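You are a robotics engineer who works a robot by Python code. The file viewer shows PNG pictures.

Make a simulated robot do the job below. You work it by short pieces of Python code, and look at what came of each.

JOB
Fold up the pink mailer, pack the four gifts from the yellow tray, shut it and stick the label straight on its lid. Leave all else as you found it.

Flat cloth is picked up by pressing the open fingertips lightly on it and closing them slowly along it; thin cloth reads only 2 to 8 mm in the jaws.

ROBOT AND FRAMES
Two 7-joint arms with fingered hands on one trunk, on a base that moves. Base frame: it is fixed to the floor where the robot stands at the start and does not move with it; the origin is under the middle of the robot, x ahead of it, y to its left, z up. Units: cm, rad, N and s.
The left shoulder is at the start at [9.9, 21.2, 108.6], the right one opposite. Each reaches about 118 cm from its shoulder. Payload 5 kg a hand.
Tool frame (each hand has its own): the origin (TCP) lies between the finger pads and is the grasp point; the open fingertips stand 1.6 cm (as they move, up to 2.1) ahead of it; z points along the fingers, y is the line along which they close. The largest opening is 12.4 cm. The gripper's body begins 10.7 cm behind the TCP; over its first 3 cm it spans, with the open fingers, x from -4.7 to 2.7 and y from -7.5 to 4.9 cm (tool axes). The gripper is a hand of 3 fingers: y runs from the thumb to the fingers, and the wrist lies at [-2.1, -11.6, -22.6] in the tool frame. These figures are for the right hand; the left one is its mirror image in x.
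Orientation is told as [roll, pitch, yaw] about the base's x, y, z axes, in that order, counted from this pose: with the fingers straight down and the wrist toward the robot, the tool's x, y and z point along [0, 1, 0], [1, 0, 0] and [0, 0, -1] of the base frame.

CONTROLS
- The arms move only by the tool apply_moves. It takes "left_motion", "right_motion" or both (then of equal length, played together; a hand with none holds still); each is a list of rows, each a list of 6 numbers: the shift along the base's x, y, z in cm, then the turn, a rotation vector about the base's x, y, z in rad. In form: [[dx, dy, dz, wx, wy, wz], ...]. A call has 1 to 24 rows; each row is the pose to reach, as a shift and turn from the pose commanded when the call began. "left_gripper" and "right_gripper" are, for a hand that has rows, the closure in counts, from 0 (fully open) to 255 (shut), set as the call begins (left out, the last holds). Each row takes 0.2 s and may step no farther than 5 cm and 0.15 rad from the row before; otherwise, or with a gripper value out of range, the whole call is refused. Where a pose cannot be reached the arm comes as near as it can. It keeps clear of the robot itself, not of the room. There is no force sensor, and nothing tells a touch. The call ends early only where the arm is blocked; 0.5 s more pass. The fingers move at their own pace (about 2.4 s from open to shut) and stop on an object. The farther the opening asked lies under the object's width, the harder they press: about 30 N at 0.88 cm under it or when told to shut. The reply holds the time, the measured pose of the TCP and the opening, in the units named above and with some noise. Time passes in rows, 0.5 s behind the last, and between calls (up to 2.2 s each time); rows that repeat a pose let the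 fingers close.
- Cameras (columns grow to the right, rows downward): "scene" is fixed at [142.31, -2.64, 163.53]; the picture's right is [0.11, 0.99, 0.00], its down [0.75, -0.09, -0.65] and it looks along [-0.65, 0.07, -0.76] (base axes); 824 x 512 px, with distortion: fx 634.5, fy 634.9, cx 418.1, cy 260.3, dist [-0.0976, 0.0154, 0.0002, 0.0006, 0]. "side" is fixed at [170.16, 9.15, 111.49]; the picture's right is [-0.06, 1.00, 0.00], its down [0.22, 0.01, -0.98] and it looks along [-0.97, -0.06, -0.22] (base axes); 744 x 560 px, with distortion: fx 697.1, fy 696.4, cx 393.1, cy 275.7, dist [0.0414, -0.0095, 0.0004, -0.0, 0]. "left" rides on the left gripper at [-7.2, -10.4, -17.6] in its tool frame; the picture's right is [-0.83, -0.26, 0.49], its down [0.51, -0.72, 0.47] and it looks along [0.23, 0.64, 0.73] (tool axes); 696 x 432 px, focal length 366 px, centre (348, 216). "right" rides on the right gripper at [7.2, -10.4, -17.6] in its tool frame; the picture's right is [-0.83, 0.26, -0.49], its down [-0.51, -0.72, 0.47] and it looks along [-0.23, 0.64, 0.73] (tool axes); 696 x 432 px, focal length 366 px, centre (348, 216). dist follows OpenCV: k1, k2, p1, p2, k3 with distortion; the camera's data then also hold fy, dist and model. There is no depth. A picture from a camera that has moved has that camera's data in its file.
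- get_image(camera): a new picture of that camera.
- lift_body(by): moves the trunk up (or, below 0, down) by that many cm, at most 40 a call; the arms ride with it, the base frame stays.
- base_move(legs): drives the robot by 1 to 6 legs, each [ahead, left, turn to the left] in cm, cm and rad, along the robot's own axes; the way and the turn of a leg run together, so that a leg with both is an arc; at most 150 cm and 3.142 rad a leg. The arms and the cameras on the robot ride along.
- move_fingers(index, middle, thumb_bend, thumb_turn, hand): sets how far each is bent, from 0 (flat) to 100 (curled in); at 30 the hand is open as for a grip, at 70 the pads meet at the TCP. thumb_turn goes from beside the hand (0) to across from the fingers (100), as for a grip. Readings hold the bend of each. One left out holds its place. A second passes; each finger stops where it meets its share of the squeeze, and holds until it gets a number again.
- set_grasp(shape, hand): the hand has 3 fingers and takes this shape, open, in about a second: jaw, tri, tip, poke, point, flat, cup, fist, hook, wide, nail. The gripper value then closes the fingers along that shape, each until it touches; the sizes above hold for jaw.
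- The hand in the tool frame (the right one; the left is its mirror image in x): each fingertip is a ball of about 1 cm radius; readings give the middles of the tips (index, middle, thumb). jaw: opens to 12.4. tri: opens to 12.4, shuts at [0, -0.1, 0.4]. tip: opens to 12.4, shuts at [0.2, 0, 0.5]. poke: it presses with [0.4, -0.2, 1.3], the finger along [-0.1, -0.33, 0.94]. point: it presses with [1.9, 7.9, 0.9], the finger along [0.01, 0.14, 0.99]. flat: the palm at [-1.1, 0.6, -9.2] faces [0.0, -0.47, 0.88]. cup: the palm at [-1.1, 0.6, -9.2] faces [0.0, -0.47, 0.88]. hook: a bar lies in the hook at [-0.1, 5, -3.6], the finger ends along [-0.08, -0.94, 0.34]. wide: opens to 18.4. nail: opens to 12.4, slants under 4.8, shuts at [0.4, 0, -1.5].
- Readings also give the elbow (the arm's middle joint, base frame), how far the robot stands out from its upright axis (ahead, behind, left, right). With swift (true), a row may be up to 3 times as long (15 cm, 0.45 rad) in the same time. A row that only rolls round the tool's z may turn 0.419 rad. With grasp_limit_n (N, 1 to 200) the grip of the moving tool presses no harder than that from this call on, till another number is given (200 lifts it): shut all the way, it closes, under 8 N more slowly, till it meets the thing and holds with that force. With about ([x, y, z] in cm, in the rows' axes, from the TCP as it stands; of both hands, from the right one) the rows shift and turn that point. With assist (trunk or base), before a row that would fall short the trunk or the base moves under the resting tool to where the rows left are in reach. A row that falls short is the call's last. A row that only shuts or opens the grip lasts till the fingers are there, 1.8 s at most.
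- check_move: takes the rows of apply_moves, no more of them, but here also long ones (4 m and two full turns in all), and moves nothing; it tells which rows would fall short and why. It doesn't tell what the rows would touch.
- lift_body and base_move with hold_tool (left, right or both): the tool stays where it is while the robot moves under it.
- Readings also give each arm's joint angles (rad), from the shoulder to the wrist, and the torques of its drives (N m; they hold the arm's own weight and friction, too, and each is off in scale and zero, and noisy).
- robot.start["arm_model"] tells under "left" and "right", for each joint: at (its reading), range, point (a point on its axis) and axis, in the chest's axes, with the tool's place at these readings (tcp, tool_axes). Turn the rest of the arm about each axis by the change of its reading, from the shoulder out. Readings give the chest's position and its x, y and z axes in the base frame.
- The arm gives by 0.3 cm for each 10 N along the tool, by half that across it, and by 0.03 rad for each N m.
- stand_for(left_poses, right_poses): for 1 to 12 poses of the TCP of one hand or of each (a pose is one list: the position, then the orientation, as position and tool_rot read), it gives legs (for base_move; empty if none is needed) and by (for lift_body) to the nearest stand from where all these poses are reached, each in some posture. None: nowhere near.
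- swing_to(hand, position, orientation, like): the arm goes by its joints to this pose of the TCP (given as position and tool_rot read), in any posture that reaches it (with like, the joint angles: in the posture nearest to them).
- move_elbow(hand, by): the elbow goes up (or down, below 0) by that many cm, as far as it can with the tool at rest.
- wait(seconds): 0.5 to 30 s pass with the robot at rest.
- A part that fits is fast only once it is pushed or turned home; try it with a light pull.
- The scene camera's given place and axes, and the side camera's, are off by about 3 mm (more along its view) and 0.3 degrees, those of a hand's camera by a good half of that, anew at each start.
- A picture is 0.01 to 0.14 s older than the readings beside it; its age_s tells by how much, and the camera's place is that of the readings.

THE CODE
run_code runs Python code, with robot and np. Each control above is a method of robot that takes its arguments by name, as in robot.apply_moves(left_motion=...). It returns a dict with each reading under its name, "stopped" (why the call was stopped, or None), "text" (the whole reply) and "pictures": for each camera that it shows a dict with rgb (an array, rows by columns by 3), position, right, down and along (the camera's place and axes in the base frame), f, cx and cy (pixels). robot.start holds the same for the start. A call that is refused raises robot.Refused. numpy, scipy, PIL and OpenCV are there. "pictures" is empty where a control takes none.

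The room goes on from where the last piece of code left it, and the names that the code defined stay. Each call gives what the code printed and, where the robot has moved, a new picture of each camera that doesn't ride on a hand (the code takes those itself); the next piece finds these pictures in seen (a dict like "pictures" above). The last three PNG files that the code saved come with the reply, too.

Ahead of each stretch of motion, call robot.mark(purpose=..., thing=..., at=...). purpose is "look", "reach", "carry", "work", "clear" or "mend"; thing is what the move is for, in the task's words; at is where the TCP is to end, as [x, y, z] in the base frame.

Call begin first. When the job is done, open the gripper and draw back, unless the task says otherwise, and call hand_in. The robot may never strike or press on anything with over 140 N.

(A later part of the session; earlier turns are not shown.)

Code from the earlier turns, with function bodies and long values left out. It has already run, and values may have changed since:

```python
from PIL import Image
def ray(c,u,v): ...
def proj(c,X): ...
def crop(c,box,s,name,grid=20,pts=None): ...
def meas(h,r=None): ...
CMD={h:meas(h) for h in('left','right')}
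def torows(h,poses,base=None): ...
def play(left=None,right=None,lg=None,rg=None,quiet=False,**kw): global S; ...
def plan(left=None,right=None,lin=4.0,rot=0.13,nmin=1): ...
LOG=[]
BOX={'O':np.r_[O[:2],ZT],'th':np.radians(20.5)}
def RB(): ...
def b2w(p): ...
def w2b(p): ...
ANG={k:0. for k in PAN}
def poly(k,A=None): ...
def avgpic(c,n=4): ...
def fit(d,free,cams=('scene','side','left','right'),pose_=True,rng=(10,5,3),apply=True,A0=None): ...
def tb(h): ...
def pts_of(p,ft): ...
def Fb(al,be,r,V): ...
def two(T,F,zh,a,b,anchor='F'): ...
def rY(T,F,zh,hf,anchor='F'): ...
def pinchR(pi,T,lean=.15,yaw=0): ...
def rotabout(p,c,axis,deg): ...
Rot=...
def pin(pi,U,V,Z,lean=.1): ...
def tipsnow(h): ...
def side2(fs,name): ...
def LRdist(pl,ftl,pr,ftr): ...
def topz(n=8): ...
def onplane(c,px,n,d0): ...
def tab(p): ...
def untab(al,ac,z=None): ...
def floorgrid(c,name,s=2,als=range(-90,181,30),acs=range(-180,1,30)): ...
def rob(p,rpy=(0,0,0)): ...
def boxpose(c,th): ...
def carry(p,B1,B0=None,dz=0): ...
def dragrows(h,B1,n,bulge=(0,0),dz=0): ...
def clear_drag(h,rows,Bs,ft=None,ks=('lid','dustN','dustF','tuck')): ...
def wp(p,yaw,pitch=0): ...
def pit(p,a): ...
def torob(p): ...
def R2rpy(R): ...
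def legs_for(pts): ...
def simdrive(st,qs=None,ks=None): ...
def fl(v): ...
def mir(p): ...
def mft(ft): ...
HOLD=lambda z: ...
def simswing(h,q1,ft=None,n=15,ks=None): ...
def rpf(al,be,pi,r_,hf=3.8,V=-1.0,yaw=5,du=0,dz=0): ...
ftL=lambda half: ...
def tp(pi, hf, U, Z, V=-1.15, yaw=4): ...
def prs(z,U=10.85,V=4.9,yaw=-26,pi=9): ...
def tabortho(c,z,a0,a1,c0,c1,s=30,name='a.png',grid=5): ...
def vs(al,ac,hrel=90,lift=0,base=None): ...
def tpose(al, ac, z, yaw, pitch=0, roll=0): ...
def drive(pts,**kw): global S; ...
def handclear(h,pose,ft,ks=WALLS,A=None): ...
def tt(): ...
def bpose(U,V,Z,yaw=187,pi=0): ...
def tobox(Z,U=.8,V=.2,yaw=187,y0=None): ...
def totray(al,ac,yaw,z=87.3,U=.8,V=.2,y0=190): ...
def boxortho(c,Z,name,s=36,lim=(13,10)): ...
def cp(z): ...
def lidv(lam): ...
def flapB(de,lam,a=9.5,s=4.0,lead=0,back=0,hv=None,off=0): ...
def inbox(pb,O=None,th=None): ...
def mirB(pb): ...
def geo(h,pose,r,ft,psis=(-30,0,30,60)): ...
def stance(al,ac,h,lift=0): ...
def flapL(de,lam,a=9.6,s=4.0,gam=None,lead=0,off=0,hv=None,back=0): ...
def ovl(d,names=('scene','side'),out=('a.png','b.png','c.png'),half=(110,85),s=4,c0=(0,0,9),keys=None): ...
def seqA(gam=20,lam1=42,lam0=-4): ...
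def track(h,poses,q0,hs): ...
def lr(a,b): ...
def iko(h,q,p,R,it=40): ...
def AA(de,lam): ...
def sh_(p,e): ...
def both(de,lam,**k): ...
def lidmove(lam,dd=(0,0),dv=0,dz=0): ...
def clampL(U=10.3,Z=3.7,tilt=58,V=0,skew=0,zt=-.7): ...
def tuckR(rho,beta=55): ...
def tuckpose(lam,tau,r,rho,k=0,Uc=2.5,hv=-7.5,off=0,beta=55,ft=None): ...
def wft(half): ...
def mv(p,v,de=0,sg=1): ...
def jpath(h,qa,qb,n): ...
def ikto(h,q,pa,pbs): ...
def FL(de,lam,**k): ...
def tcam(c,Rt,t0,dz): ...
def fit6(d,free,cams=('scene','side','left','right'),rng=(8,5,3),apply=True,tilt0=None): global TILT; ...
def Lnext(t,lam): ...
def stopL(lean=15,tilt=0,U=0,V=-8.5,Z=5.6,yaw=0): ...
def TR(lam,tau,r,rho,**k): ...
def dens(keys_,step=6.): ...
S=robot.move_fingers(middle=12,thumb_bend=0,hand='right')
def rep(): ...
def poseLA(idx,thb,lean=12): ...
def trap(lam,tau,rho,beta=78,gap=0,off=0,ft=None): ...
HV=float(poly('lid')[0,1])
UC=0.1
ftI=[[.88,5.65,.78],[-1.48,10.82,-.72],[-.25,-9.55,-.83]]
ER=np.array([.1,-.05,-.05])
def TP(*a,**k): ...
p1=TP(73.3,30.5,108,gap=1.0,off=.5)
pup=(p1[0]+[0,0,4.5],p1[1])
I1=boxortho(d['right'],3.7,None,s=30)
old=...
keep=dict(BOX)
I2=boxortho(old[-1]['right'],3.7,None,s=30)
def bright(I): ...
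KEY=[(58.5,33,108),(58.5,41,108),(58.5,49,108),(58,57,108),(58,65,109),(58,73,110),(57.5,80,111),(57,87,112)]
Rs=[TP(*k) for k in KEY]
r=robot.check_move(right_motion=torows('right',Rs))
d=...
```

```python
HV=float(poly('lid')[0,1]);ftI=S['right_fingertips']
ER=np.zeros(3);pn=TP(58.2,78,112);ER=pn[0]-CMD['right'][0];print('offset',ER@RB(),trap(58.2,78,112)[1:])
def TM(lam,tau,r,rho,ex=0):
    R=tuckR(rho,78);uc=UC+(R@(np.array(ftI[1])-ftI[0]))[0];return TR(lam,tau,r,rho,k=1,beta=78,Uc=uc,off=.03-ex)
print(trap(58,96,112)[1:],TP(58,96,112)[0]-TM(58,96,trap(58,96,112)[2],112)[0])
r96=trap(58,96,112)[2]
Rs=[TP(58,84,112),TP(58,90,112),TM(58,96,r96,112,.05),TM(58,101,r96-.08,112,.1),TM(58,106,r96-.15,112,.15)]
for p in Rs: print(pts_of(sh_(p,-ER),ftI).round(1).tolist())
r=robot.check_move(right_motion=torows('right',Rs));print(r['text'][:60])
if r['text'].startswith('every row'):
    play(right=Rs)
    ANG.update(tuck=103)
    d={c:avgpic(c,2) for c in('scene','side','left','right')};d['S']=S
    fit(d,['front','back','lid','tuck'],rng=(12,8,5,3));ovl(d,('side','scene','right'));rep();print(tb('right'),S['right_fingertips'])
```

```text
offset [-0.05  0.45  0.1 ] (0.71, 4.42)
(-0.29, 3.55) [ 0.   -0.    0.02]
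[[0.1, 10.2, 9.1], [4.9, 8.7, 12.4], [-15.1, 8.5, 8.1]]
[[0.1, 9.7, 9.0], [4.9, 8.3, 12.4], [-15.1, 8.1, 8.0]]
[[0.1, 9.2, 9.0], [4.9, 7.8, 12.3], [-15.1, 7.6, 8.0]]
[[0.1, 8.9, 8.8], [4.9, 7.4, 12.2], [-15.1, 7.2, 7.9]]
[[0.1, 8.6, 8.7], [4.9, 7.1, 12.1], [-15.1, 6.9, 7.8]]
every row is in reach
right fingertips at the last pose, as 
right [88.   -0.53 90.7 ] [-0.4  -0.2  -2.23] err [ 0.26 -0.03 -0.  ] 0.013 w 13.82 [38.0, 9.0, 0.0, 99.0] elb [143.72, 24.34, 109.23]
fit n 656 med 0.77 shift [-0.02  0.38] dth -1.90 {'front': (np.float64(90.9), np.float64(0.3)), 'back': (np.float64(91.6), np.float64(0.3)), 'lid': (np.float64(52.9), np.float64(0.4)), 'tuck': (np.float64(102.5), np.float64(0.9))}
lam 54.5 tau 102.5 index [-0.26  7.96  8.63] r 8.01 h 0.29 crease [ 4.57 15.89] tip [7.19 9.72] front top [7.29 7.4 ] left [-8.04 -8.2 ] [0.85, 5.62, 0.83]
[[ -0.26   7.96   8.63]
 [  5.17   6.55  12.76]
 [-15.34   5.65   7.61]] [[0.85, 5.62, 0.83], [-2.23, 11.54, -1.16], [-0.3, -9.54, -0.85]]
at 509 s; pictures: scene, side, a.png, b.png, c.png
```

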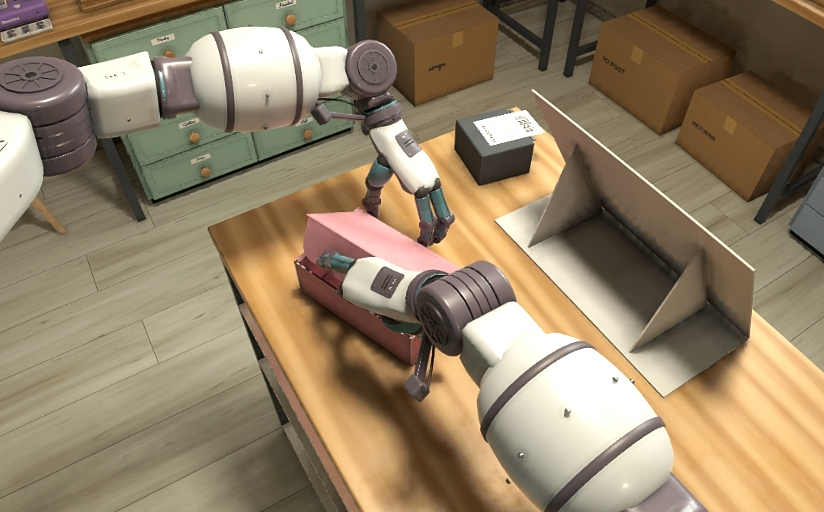

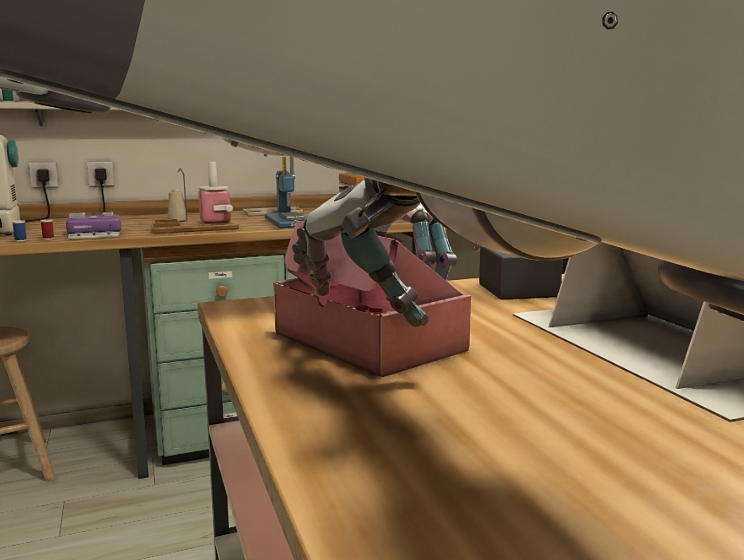

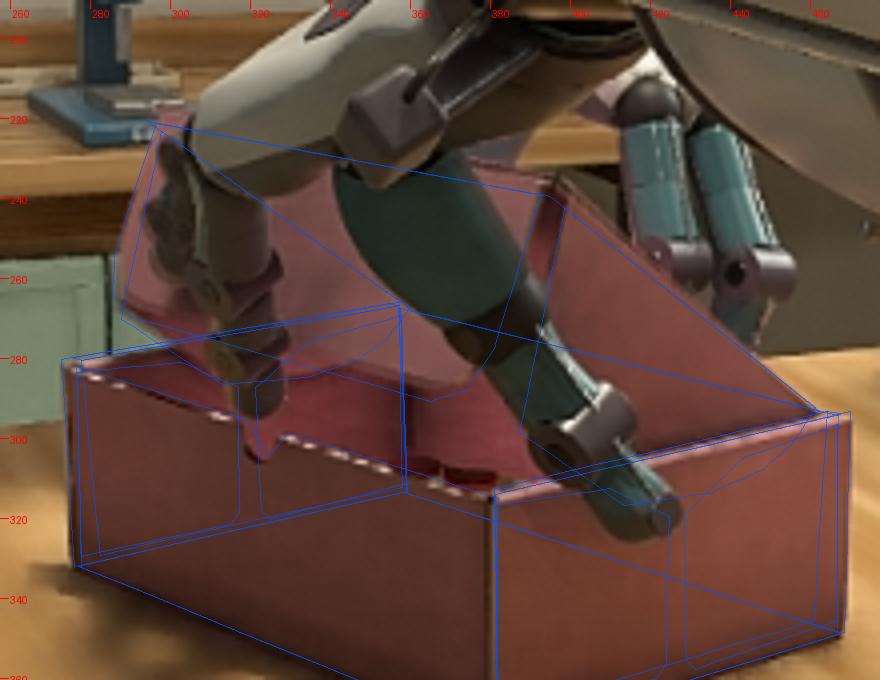

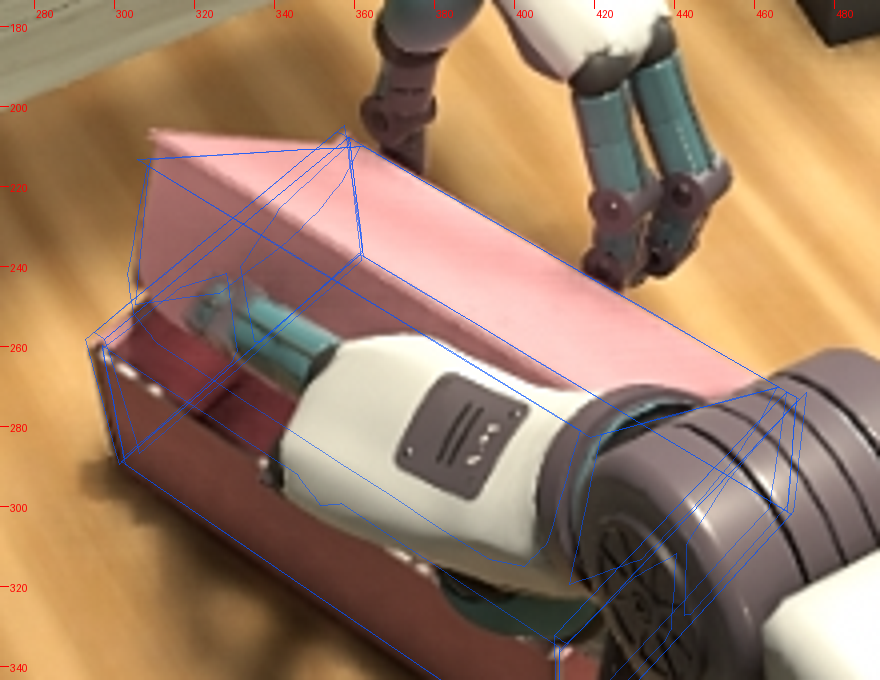

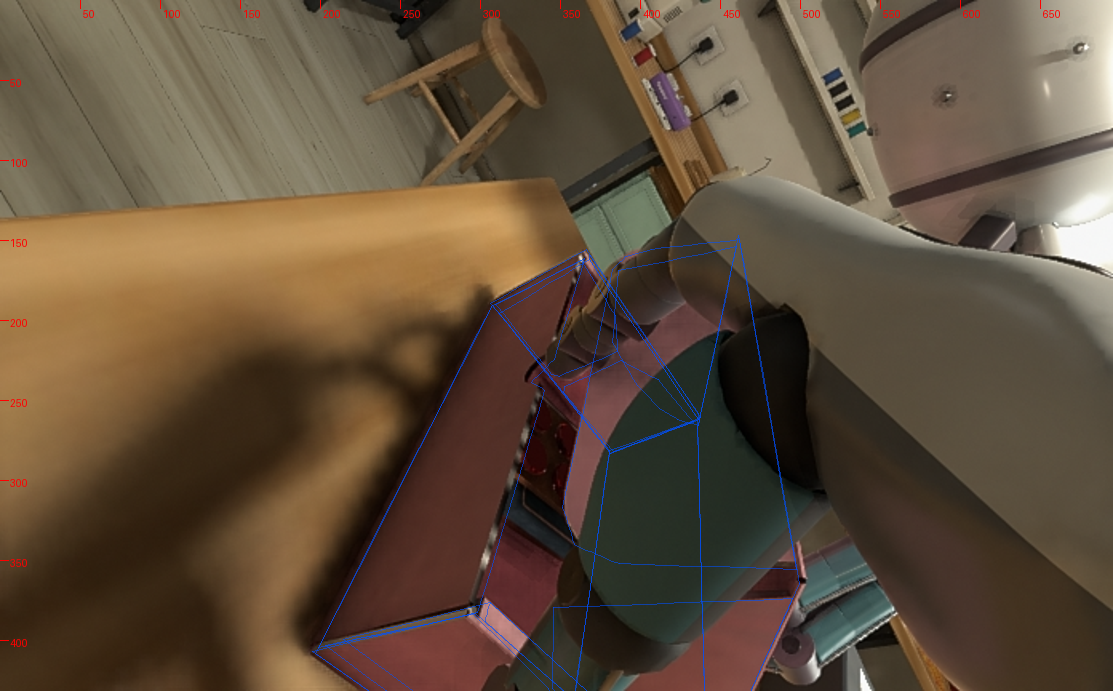

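```python
ANG.update(front=88,back=91.5,lid=48.5,tuck=104)
fit(d,['back','lid','tuck'],rng=(8,5,3));ovl(d,('side','scene','right'));rep();print(tb('right'))
lam=ANG['lid']+ANG['back']-90;t,m=lidv(lam+ANG['tuck']);cr=poly('lid')[2];M_=tb('right')[1];print('middle r %.2f h %.2f'%((M_-cr)[1:]@t[1:],-(M_-cr)[1:]@m[1:]),'tip radius',np.linalg.norm((cr+6.7*t-poly('lid')[1])[1:]))
```

```text
fit n 677 med 0.71 shift [-0.02 -0.34] dth -0.41 {'back': (np.float64(94.1), np.float64(0.2)), 'lid': (np.float64(46.7), np.float64(0.3)), 'tuck': (np.float64(106.9), np.float64(1.3))}
lam 50.8 tau 106.9 index [-0.3   8.3   8.63] r 8.90 h 0.65 crease [ 4.32 16.62] tip [ 6.86 10.42] front top [7.65 7.4 ] left [-7.71 -7.79] [0.85, 5.62, 0.83]
[[ -0.3    8.3    8.63]
 [  5.14   6.93  12.76]
 [-15.37   5.88   7.61]]
middle r 4.56 h 0.95 tip radius 14.045656109213256
at 509 s; pictures: a.png, b.png, c.png
```

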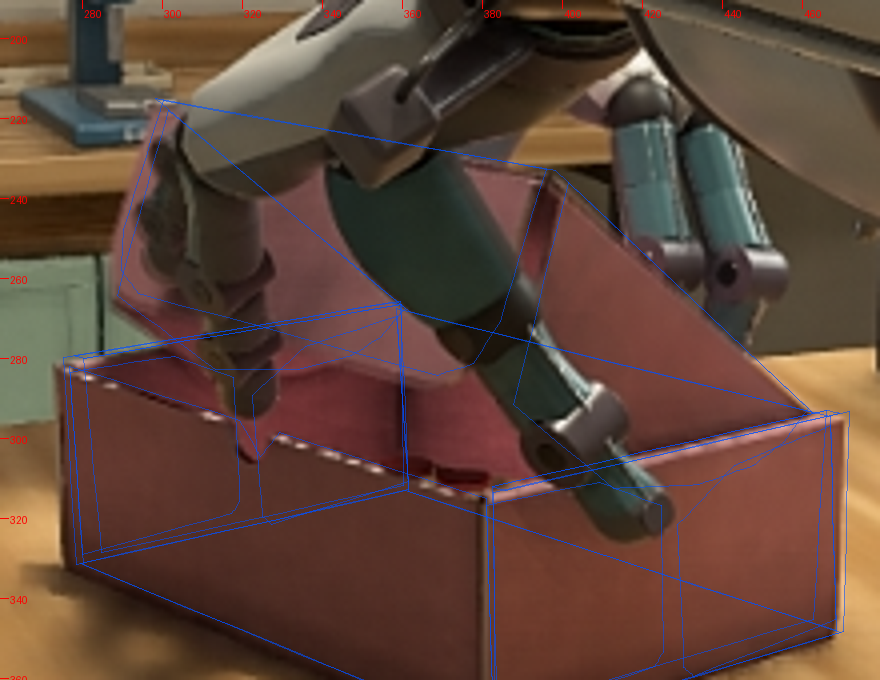

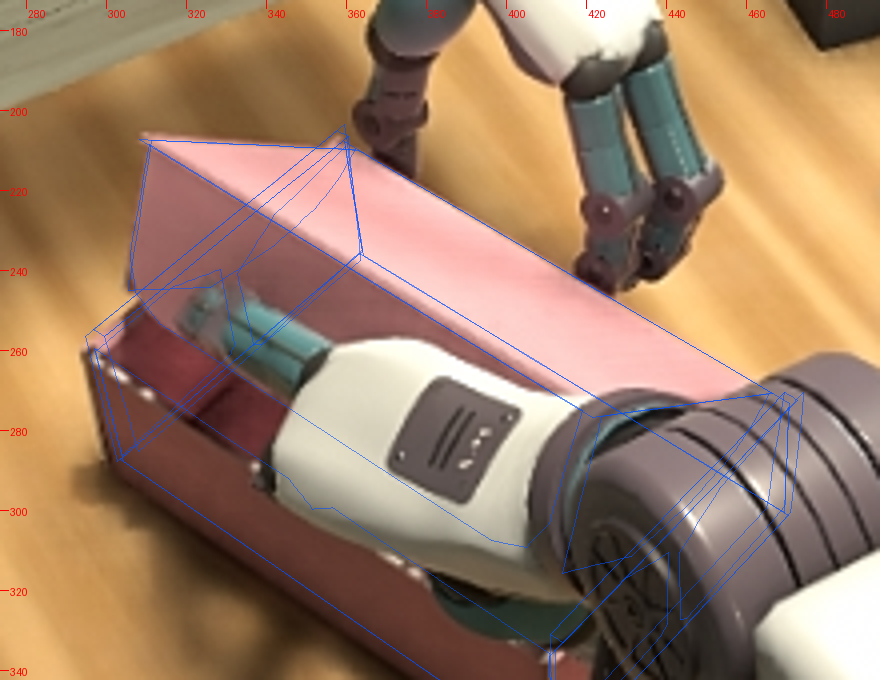

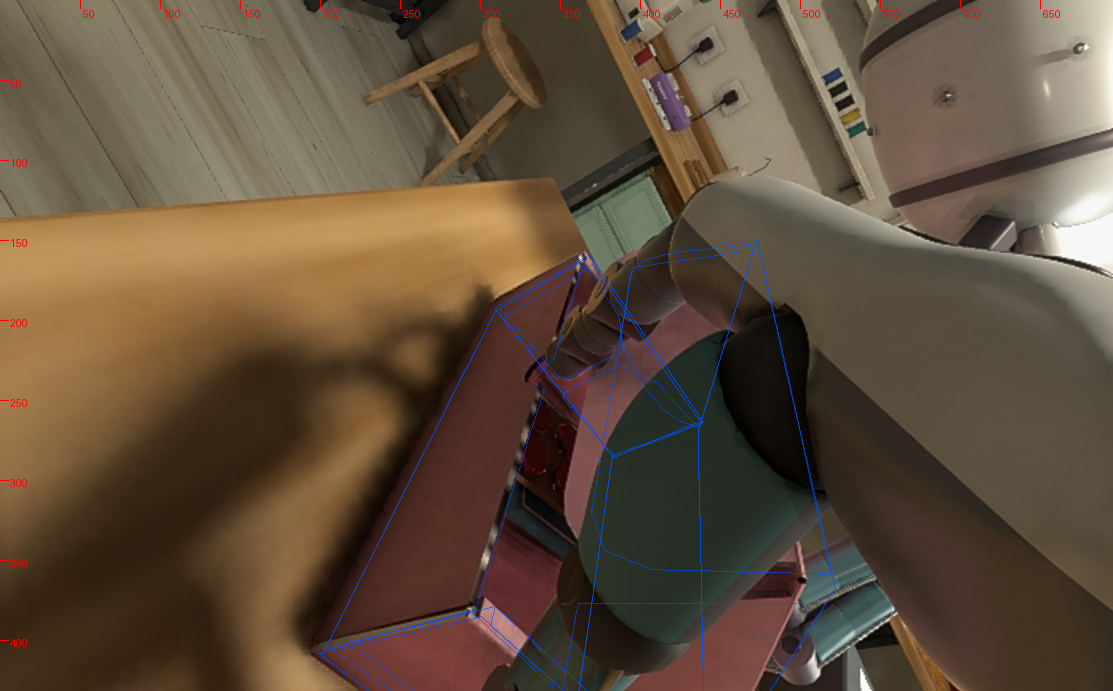

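```python
def bcrop(c,box,s,name,g=.6,**k):
    o=dict(c);o['rgb']=(255*(c['rgb']/255.)**g).astype('u1');crop(o,np.array(box),s,name,**k)
bcrop(d['right'],[290,140,420,400],4,'a.png',grid=10)
bcrop(d['side'],[270,240,400,325],8,'b.png',grid=10)
bcrop(d['scene'],[285,195,365,300],9,'c.png',grid=10)
```

```text
at 509 s; pictures: a.png, b.png, c.png
```

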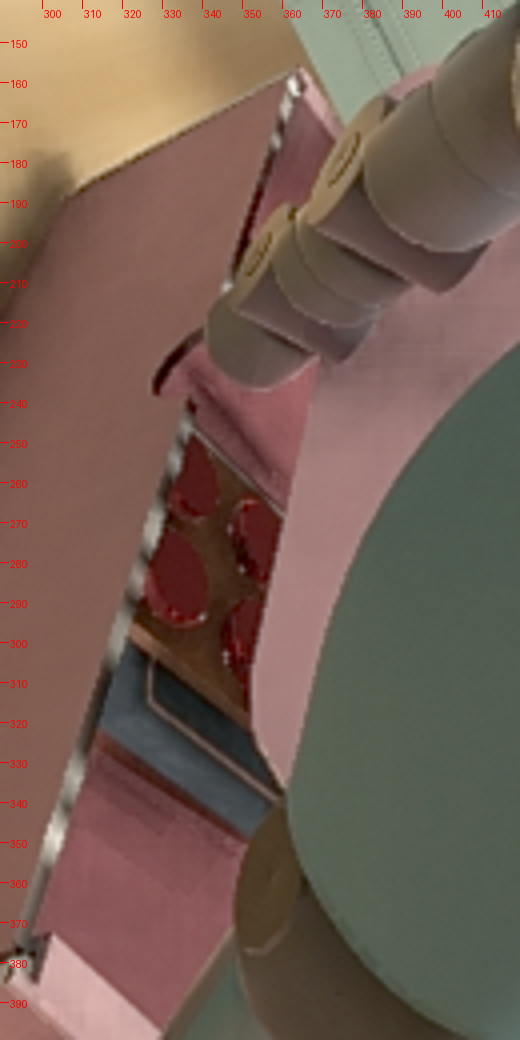

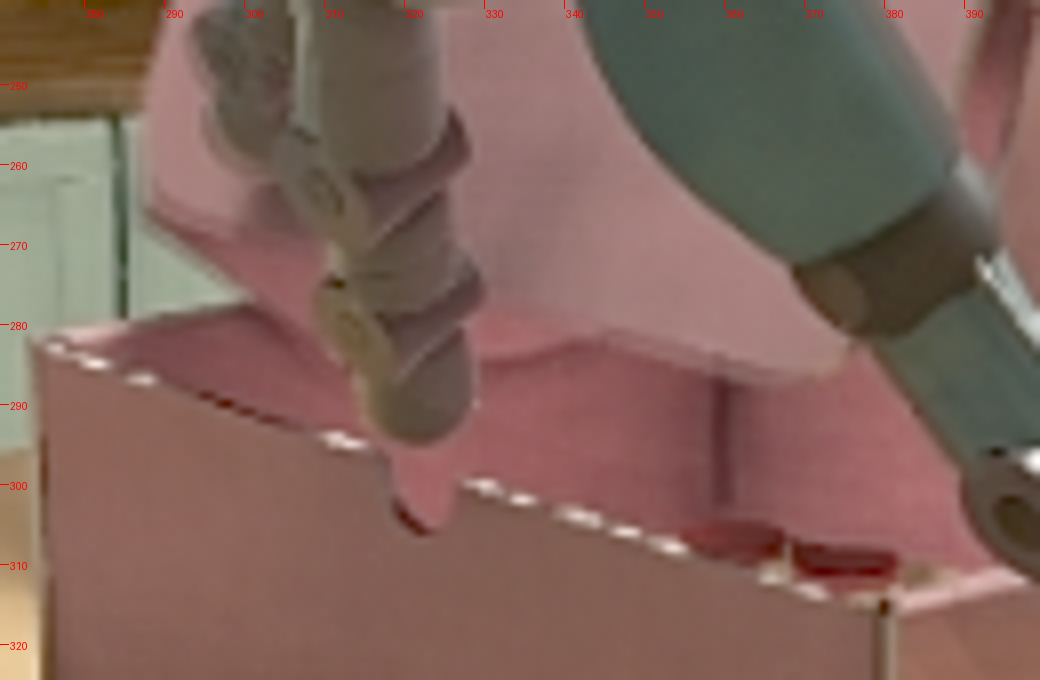

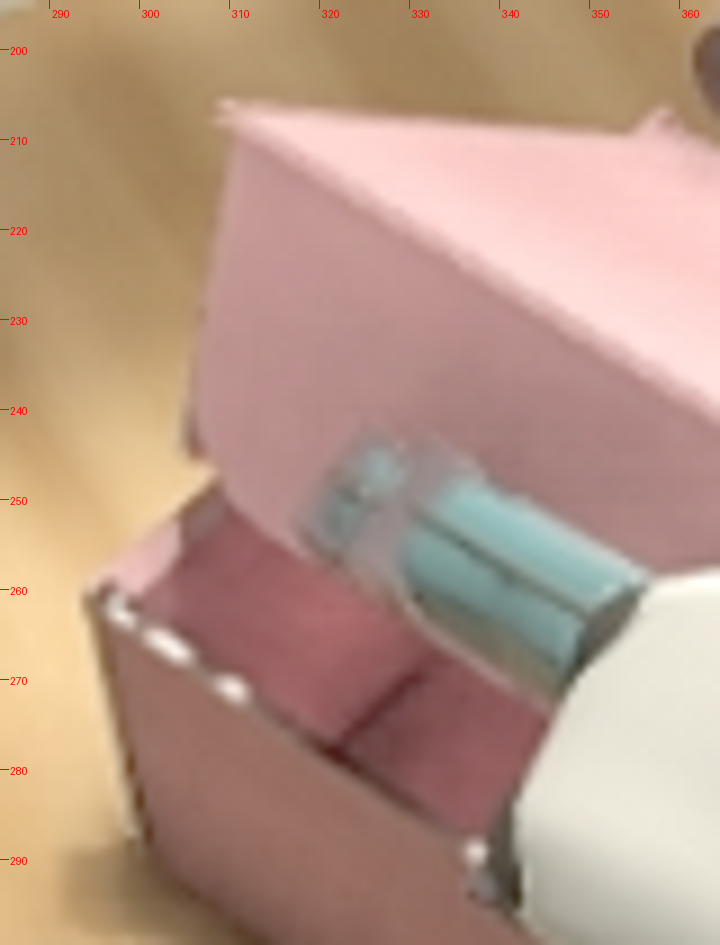

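```python
def lineU(obs):
    """point (V,Z) of a line along U from pixels on it"""
    A=[];b=[]
    for c,u,v in obs:
        o,r=ray(d[c],u,v);o=w2b(o);r=r@RB();n=np.array([-r[2],r[1]]);n/=np.linalg.norm(n);w=1/np.linalg.norm(o)*50
        A.append(n*w);b.append(n@o[1:]*w)
    x=np.linalg.lstsq(np.array(A),np.array(b),rcond=None)[0];return x.round(2),(np.array(A)@x-b).round(2)
print('tuck edge',lineU([('right',367,236),('right',360,268),('right',354,297),('side',345,281.8),('side',358,285.8),('side',298,268.8),('scene',318,256.5),('scene',330,263.5),('scene',343,272.5)]))
print('front top',lineU([('right',358,175),('right',328,268),('right',303,350),('side',281,285),('side',312,294.5),('side',342,304),('side',366,311.5),('scene',303,266.5),('scene',310,271),('scene',337,289)]))
print('crease',lineU([('scene',311,208.5),('scene',335,223),('scene',360,238.5),('side',298,217),('side',394,234.5)]))
print('hinge (outer)',lineU([('scene',362,210.5),('scene',400,232.5),('scene',440,256),('side',456,292)]))
bcrop(d['left'],[280,60,520,432],2.5,'a.png',g=1,grid=20)
```

```text
tuck edge (array([7.02, 9.36]), array([-0.21, -0.21, -0.17,  0.28,  0.26,  0.27,  0.32,  0.37,  0.34]))
front top (array([7.95, 7.38]), array([-0.03, -0.01,  0.1 , -0.04, -0.01, -0.01,  0.  , -0.05, -0.04, -0.03]))
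crease (array([ 4.02, 16.28]), array([-0.01,  0.01,  0.  ,  0.  , -0.  ]))
hinge (outer) (array([-6.66,  7.54]), array([-0.02,  0.01,  0.01, -0.  ]))
at 509 s; pictures: a.png
```

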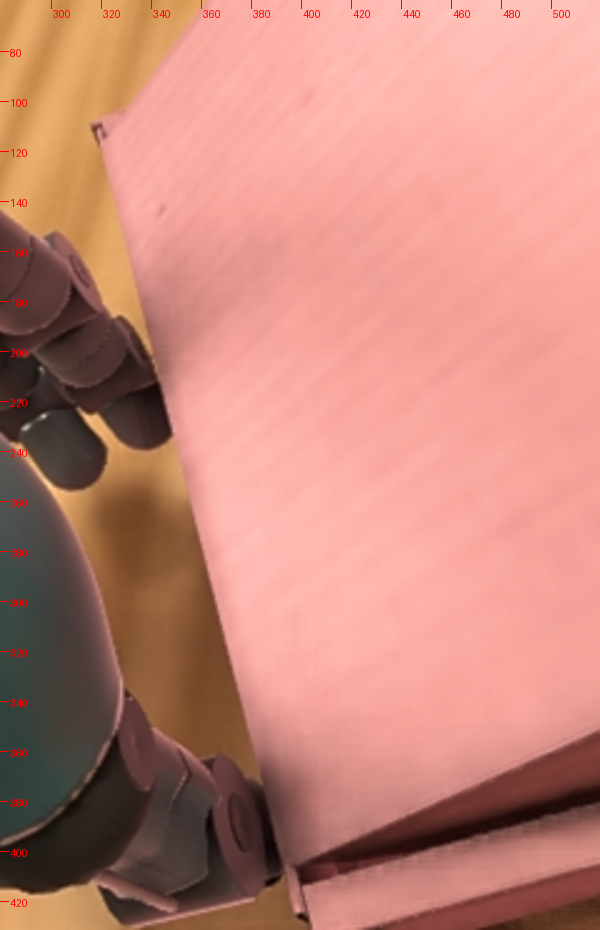

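```python
HB=CMD['right'];M0=tb('right')[1];HG=np.array([0,-6.85,7.5])
def low(dl,drho,dr=0):
    v=M0-HG;v[0]=0;v2=Rot.from_euler('x',-dl,degrees=True).apply(v);v2*=1+dr/np.linalg.norm(v2)
    p=rotabout(HB,M0,(-1,0,0),drho);return (p[0]+RB()@(v2-v),p[1])
Rs=[low(*k) for k in((2,-6),(4.5,-11),(7.5,-14,-.03),(10.5,-14,-.06),(13.5,-14,-.1))]
em=meas('right')[0]-CMD['right'][0]
for p in Rs: print(pts_of((p[0]+em,p[1]),S['right_fingertips']).round(1).tolist())
r=robot.check_move(right_motion=torows('right',Rs));print(r['text'][:60])
if r['text'].startswith('every row'):
    robot.mark(purpose='work',thing='lid of the pink mailer (tuck into the box)',at=Rs[-1][0].tolist())
    play(right=Rs)
    ANG.update(lid=60,tuck=104)
    d={c:avgpic(c,2) for c in('scene','side','left','right')};d['S']=S
    print(tb('right'),S['right_fingertips'])
    bcrop(d['right'],[220,100,480,432],3,'a.png',grid=20)
    bcrop(d['side'],[260,210,480,380],4.5,'b.png',grid=20)
    bcrop(d['scene'],[280,195,440,370],5,'c.png',grid=20)
```

```text
[[-0.3, 8.8, 8.3], [5.2, 7.0, 12.2], [-15.4, 6.7, 7.1]]
[[-0.3, 9.4, 7.8], [5.2, 7.2, 11.6], [-15.4, 7.4, 6.4]]
[[-0.3, 9.8, 7.2], [5.2, 7.4, 10.8], [-15.4, 7.8, 5.7]]
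[[-0.3, 9.9, 6.4], [5.2, 7.5, 10.0], [-15.4, 7.9, 4.9]]
[[-0.3, 10.0, 5.6], [5.2, 7.6, 9.2], [-15.4, 8.0, 4.2]]
every row is in reach
right fingertips at the last pose, as 
right [89.05 -1.83 87.22] [-0.14 -0.22 -2.29] err [ 0.08 -0.08 -0.22] 0.009 w 13.84 [38.0, 14.0, 0.0, 99.0] elb [142.75, 23.66, 107.37]
[[ -0.13   9.89   5.45]
 [  4.46   9.06   7.77]
 [-15.21   7.87   3.86]] [[0.85, 5.62, 0.83], [-0.48, 10.53, -0.25], [-0.3, -9.54, -0.85]]
at 511 s; pictures: scene, side, a.png, b.png, c.png
```

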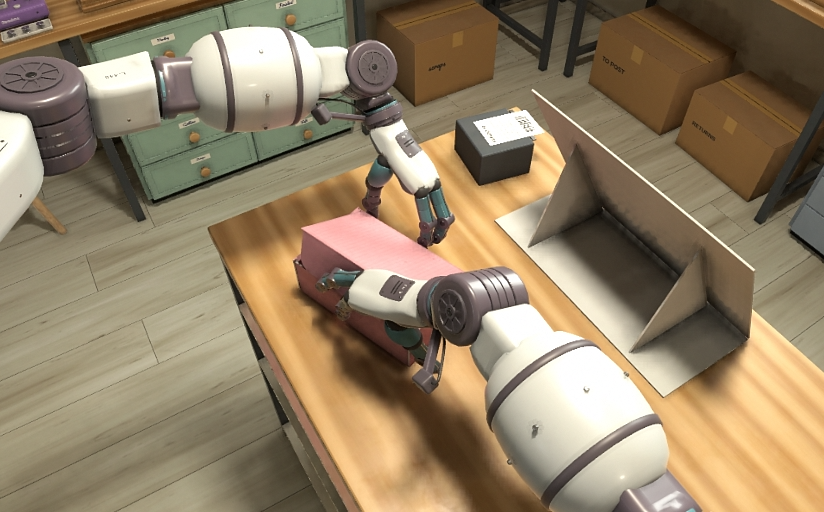

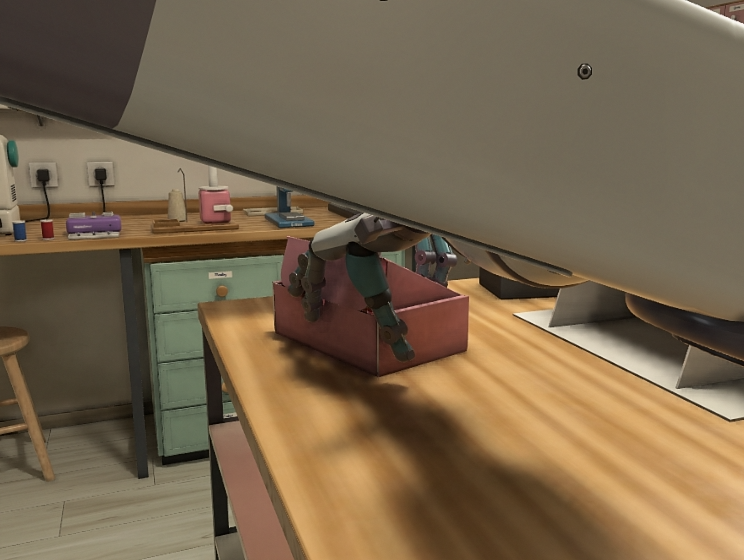

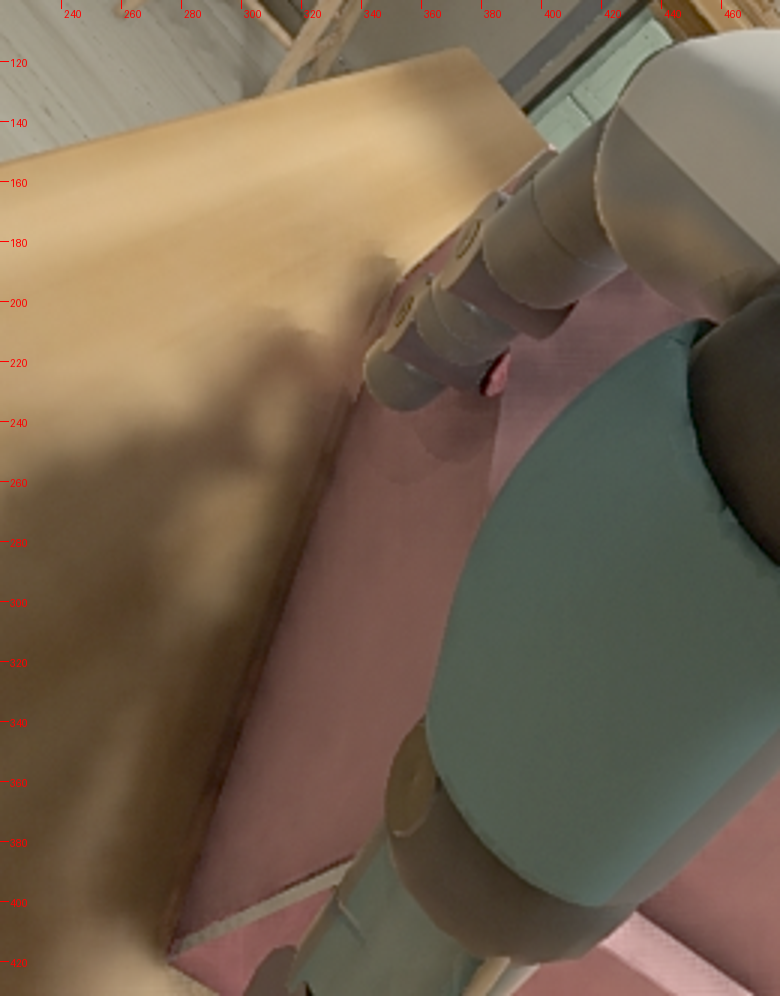

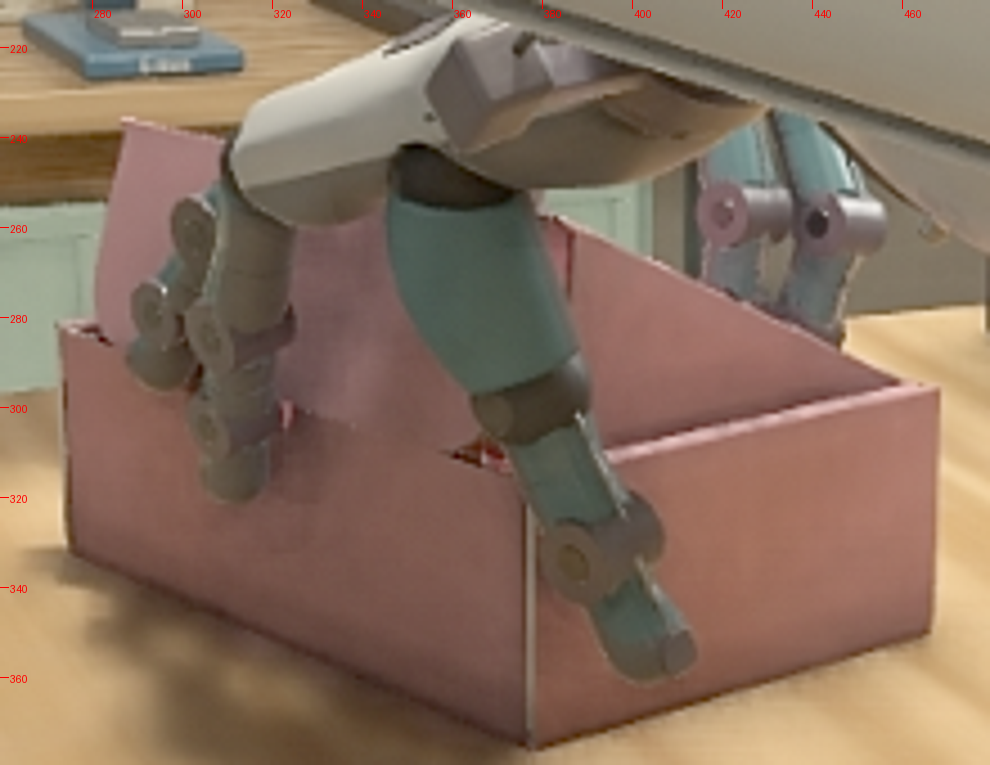

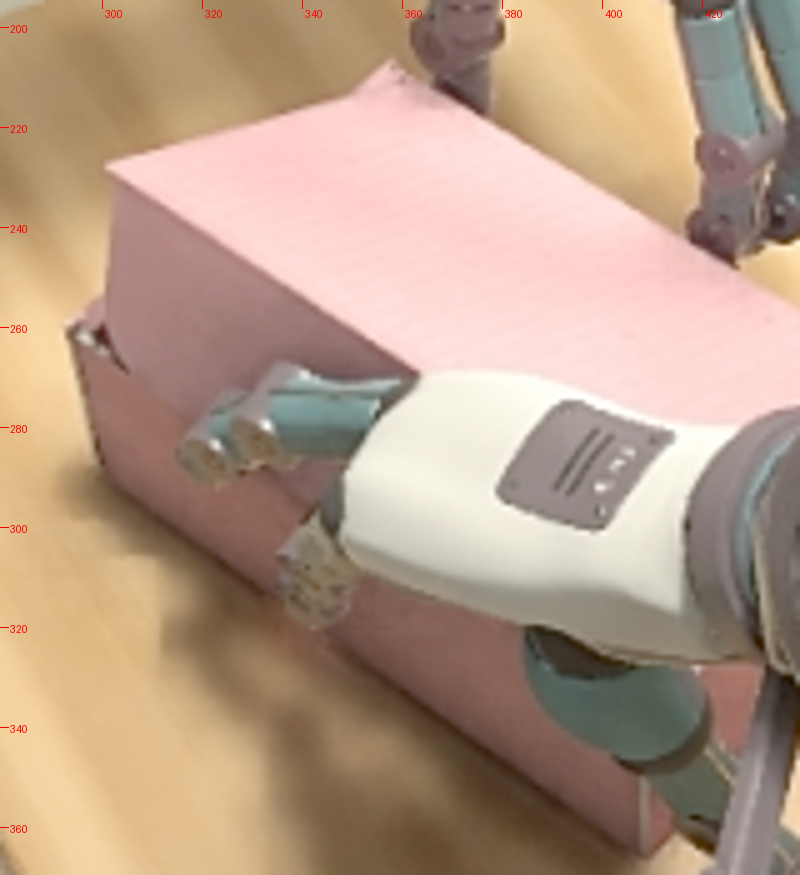

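```python
import inspect
d={c:avgpic(c,4) for c in ('scene','side','left','right')};d['S']=S
cen=b2w(np.array([0,3,7.]))
for c in ('scene','side'):
    u,v=proj(d[c],cen[None])[0]
    print(c,u,v)
    bcrop(d[c],(int(u-110),int(v-85),int(u+110),int(v+85)),4.5,c+'.png',g=.8)
Image.fromarray(d['right']['rgb']).resize((1392,864),Image.BICUBIC).save('right.png')
print(tb('right'),tb('left'))
```

```text
scene 371.88699826377376 278.45324848638177
side 353.0252869174077 294.35789471221085
[[ -0.13   9.89   5.45]
 [  4.46   9.06   7.77]
 [-15.21   7.87   3.86]] [[-0.9  -7.6   5.74]
 [-0.86 -9.98  5.27]
 [ 9.63 -7.72  6.11]]
at 511 s; pictures: scene.png, side.png, right.png
```

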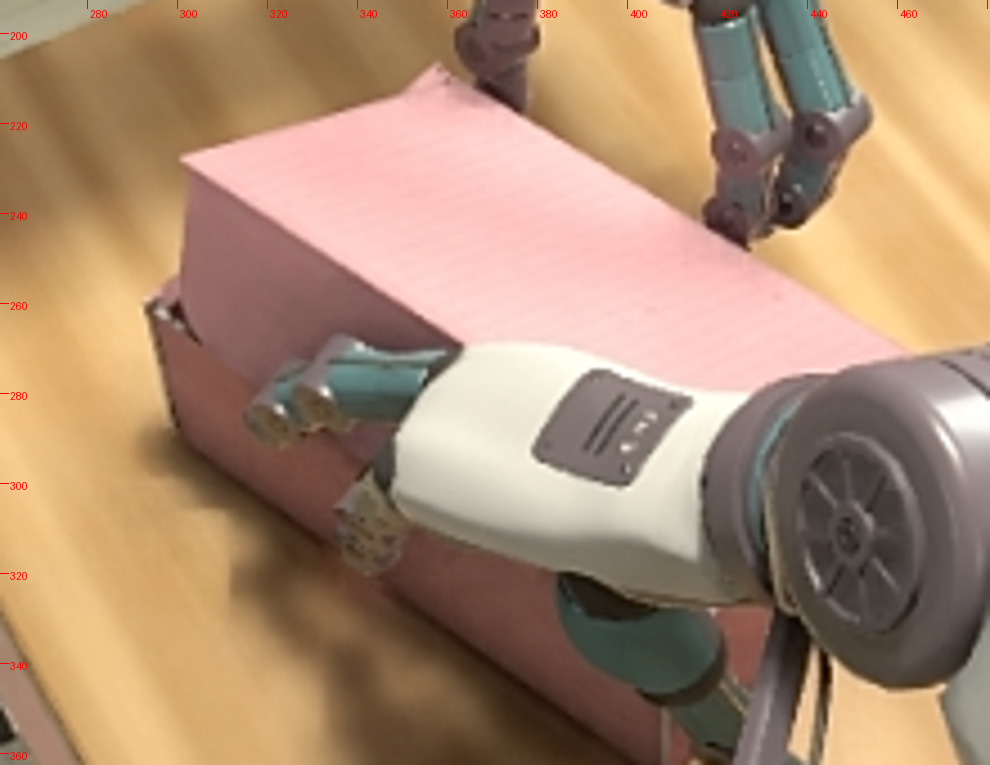

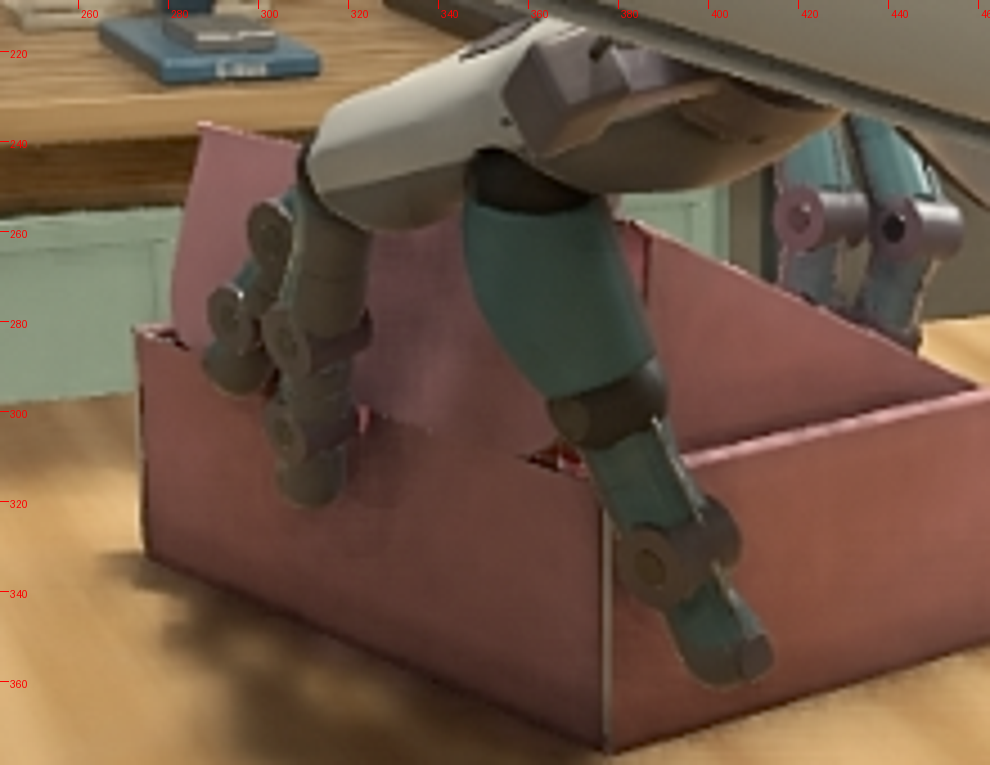

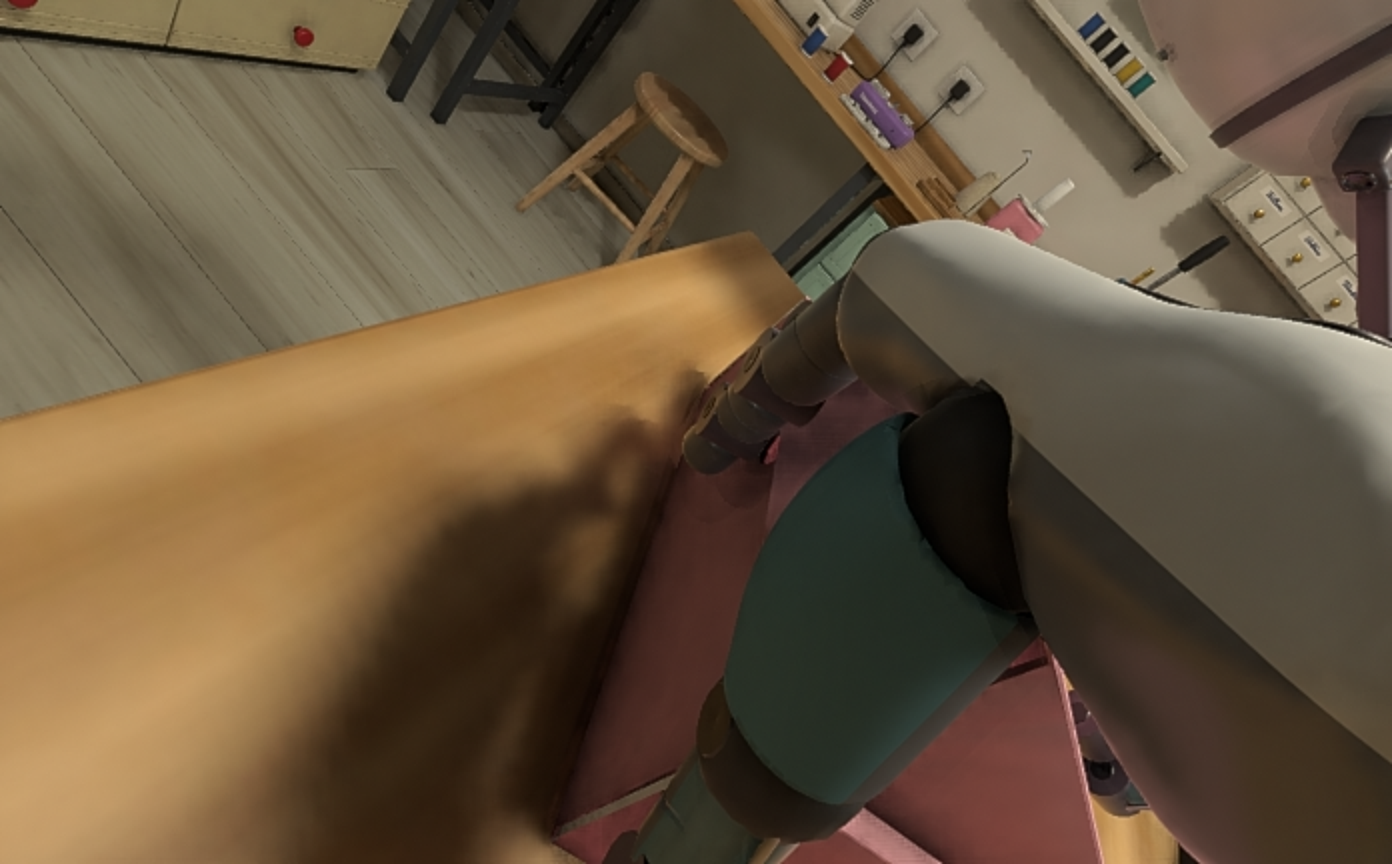

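```python
ANG.update(lid=58,tuck=98)
fit(d,['lid','tuck','front','back'],('scene','side'),rng=(6,4,2.5))
rep()
print(poly('tuck').round(2));print(poly('front').round(2))
d8={c:avgpic(c,10) for c in ('scene','side','right')}
bcrop(d8['side'],(265,265,385,325),9,'a.png',g=.6,grid=10)
bcrop(d8['scene'],(285,240,365,310),12,'b.png',g=.7,grid=10)
bcrop(d8['right'],(310,140,430,300),6,'c.png',g=.55,grid=10)
```

```text
fit n 243 med 0.48 shift [0.16 0.34] dth -1.28 {'lid': (np.float64(61.6), np.float64(0.7)), 'tuck': (np.float64(98.3), np.float64(0.8)), 'front': (np.float64(87.2), np.float64(0.9)), 'back': (np.float64(93.1), np.float64(0.6))}
lam 64.6 tau 98.3 index [-0.5   9.54  5.45] r 8.89 h 0.92 crease [ 6.05 13.68] tip [8.02 7.28] front top [7.76 7.39] left [-7.96 -7.84] [0.85, 5.62, 0.83]
[[-10.1    6.01  13.66]
 [ 10.1    6.01  13.66]
 [ 10.1    7.38   9.17]
 [  9.5    7.79   7.83]
 [  8.1    7.97   7.25]
 [ -8.1    7.97   7.25]
 [ -9.5    7.79   7.83]
 [-10.1    7.38   9.17]]
[[-11.35   7.4    0.1 ]
 [ 11.35   7.4    0.1 ]
 [ 11.35   7.76   7.39]
 [  1.1    7.76   7.39]
 [  0.     7.71   6.39]
 [ -1.1    7.76   7.39]
 [-11.35   7.76   7.39]]
at 511 s; pictures: a.png, b.png, c.png
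```

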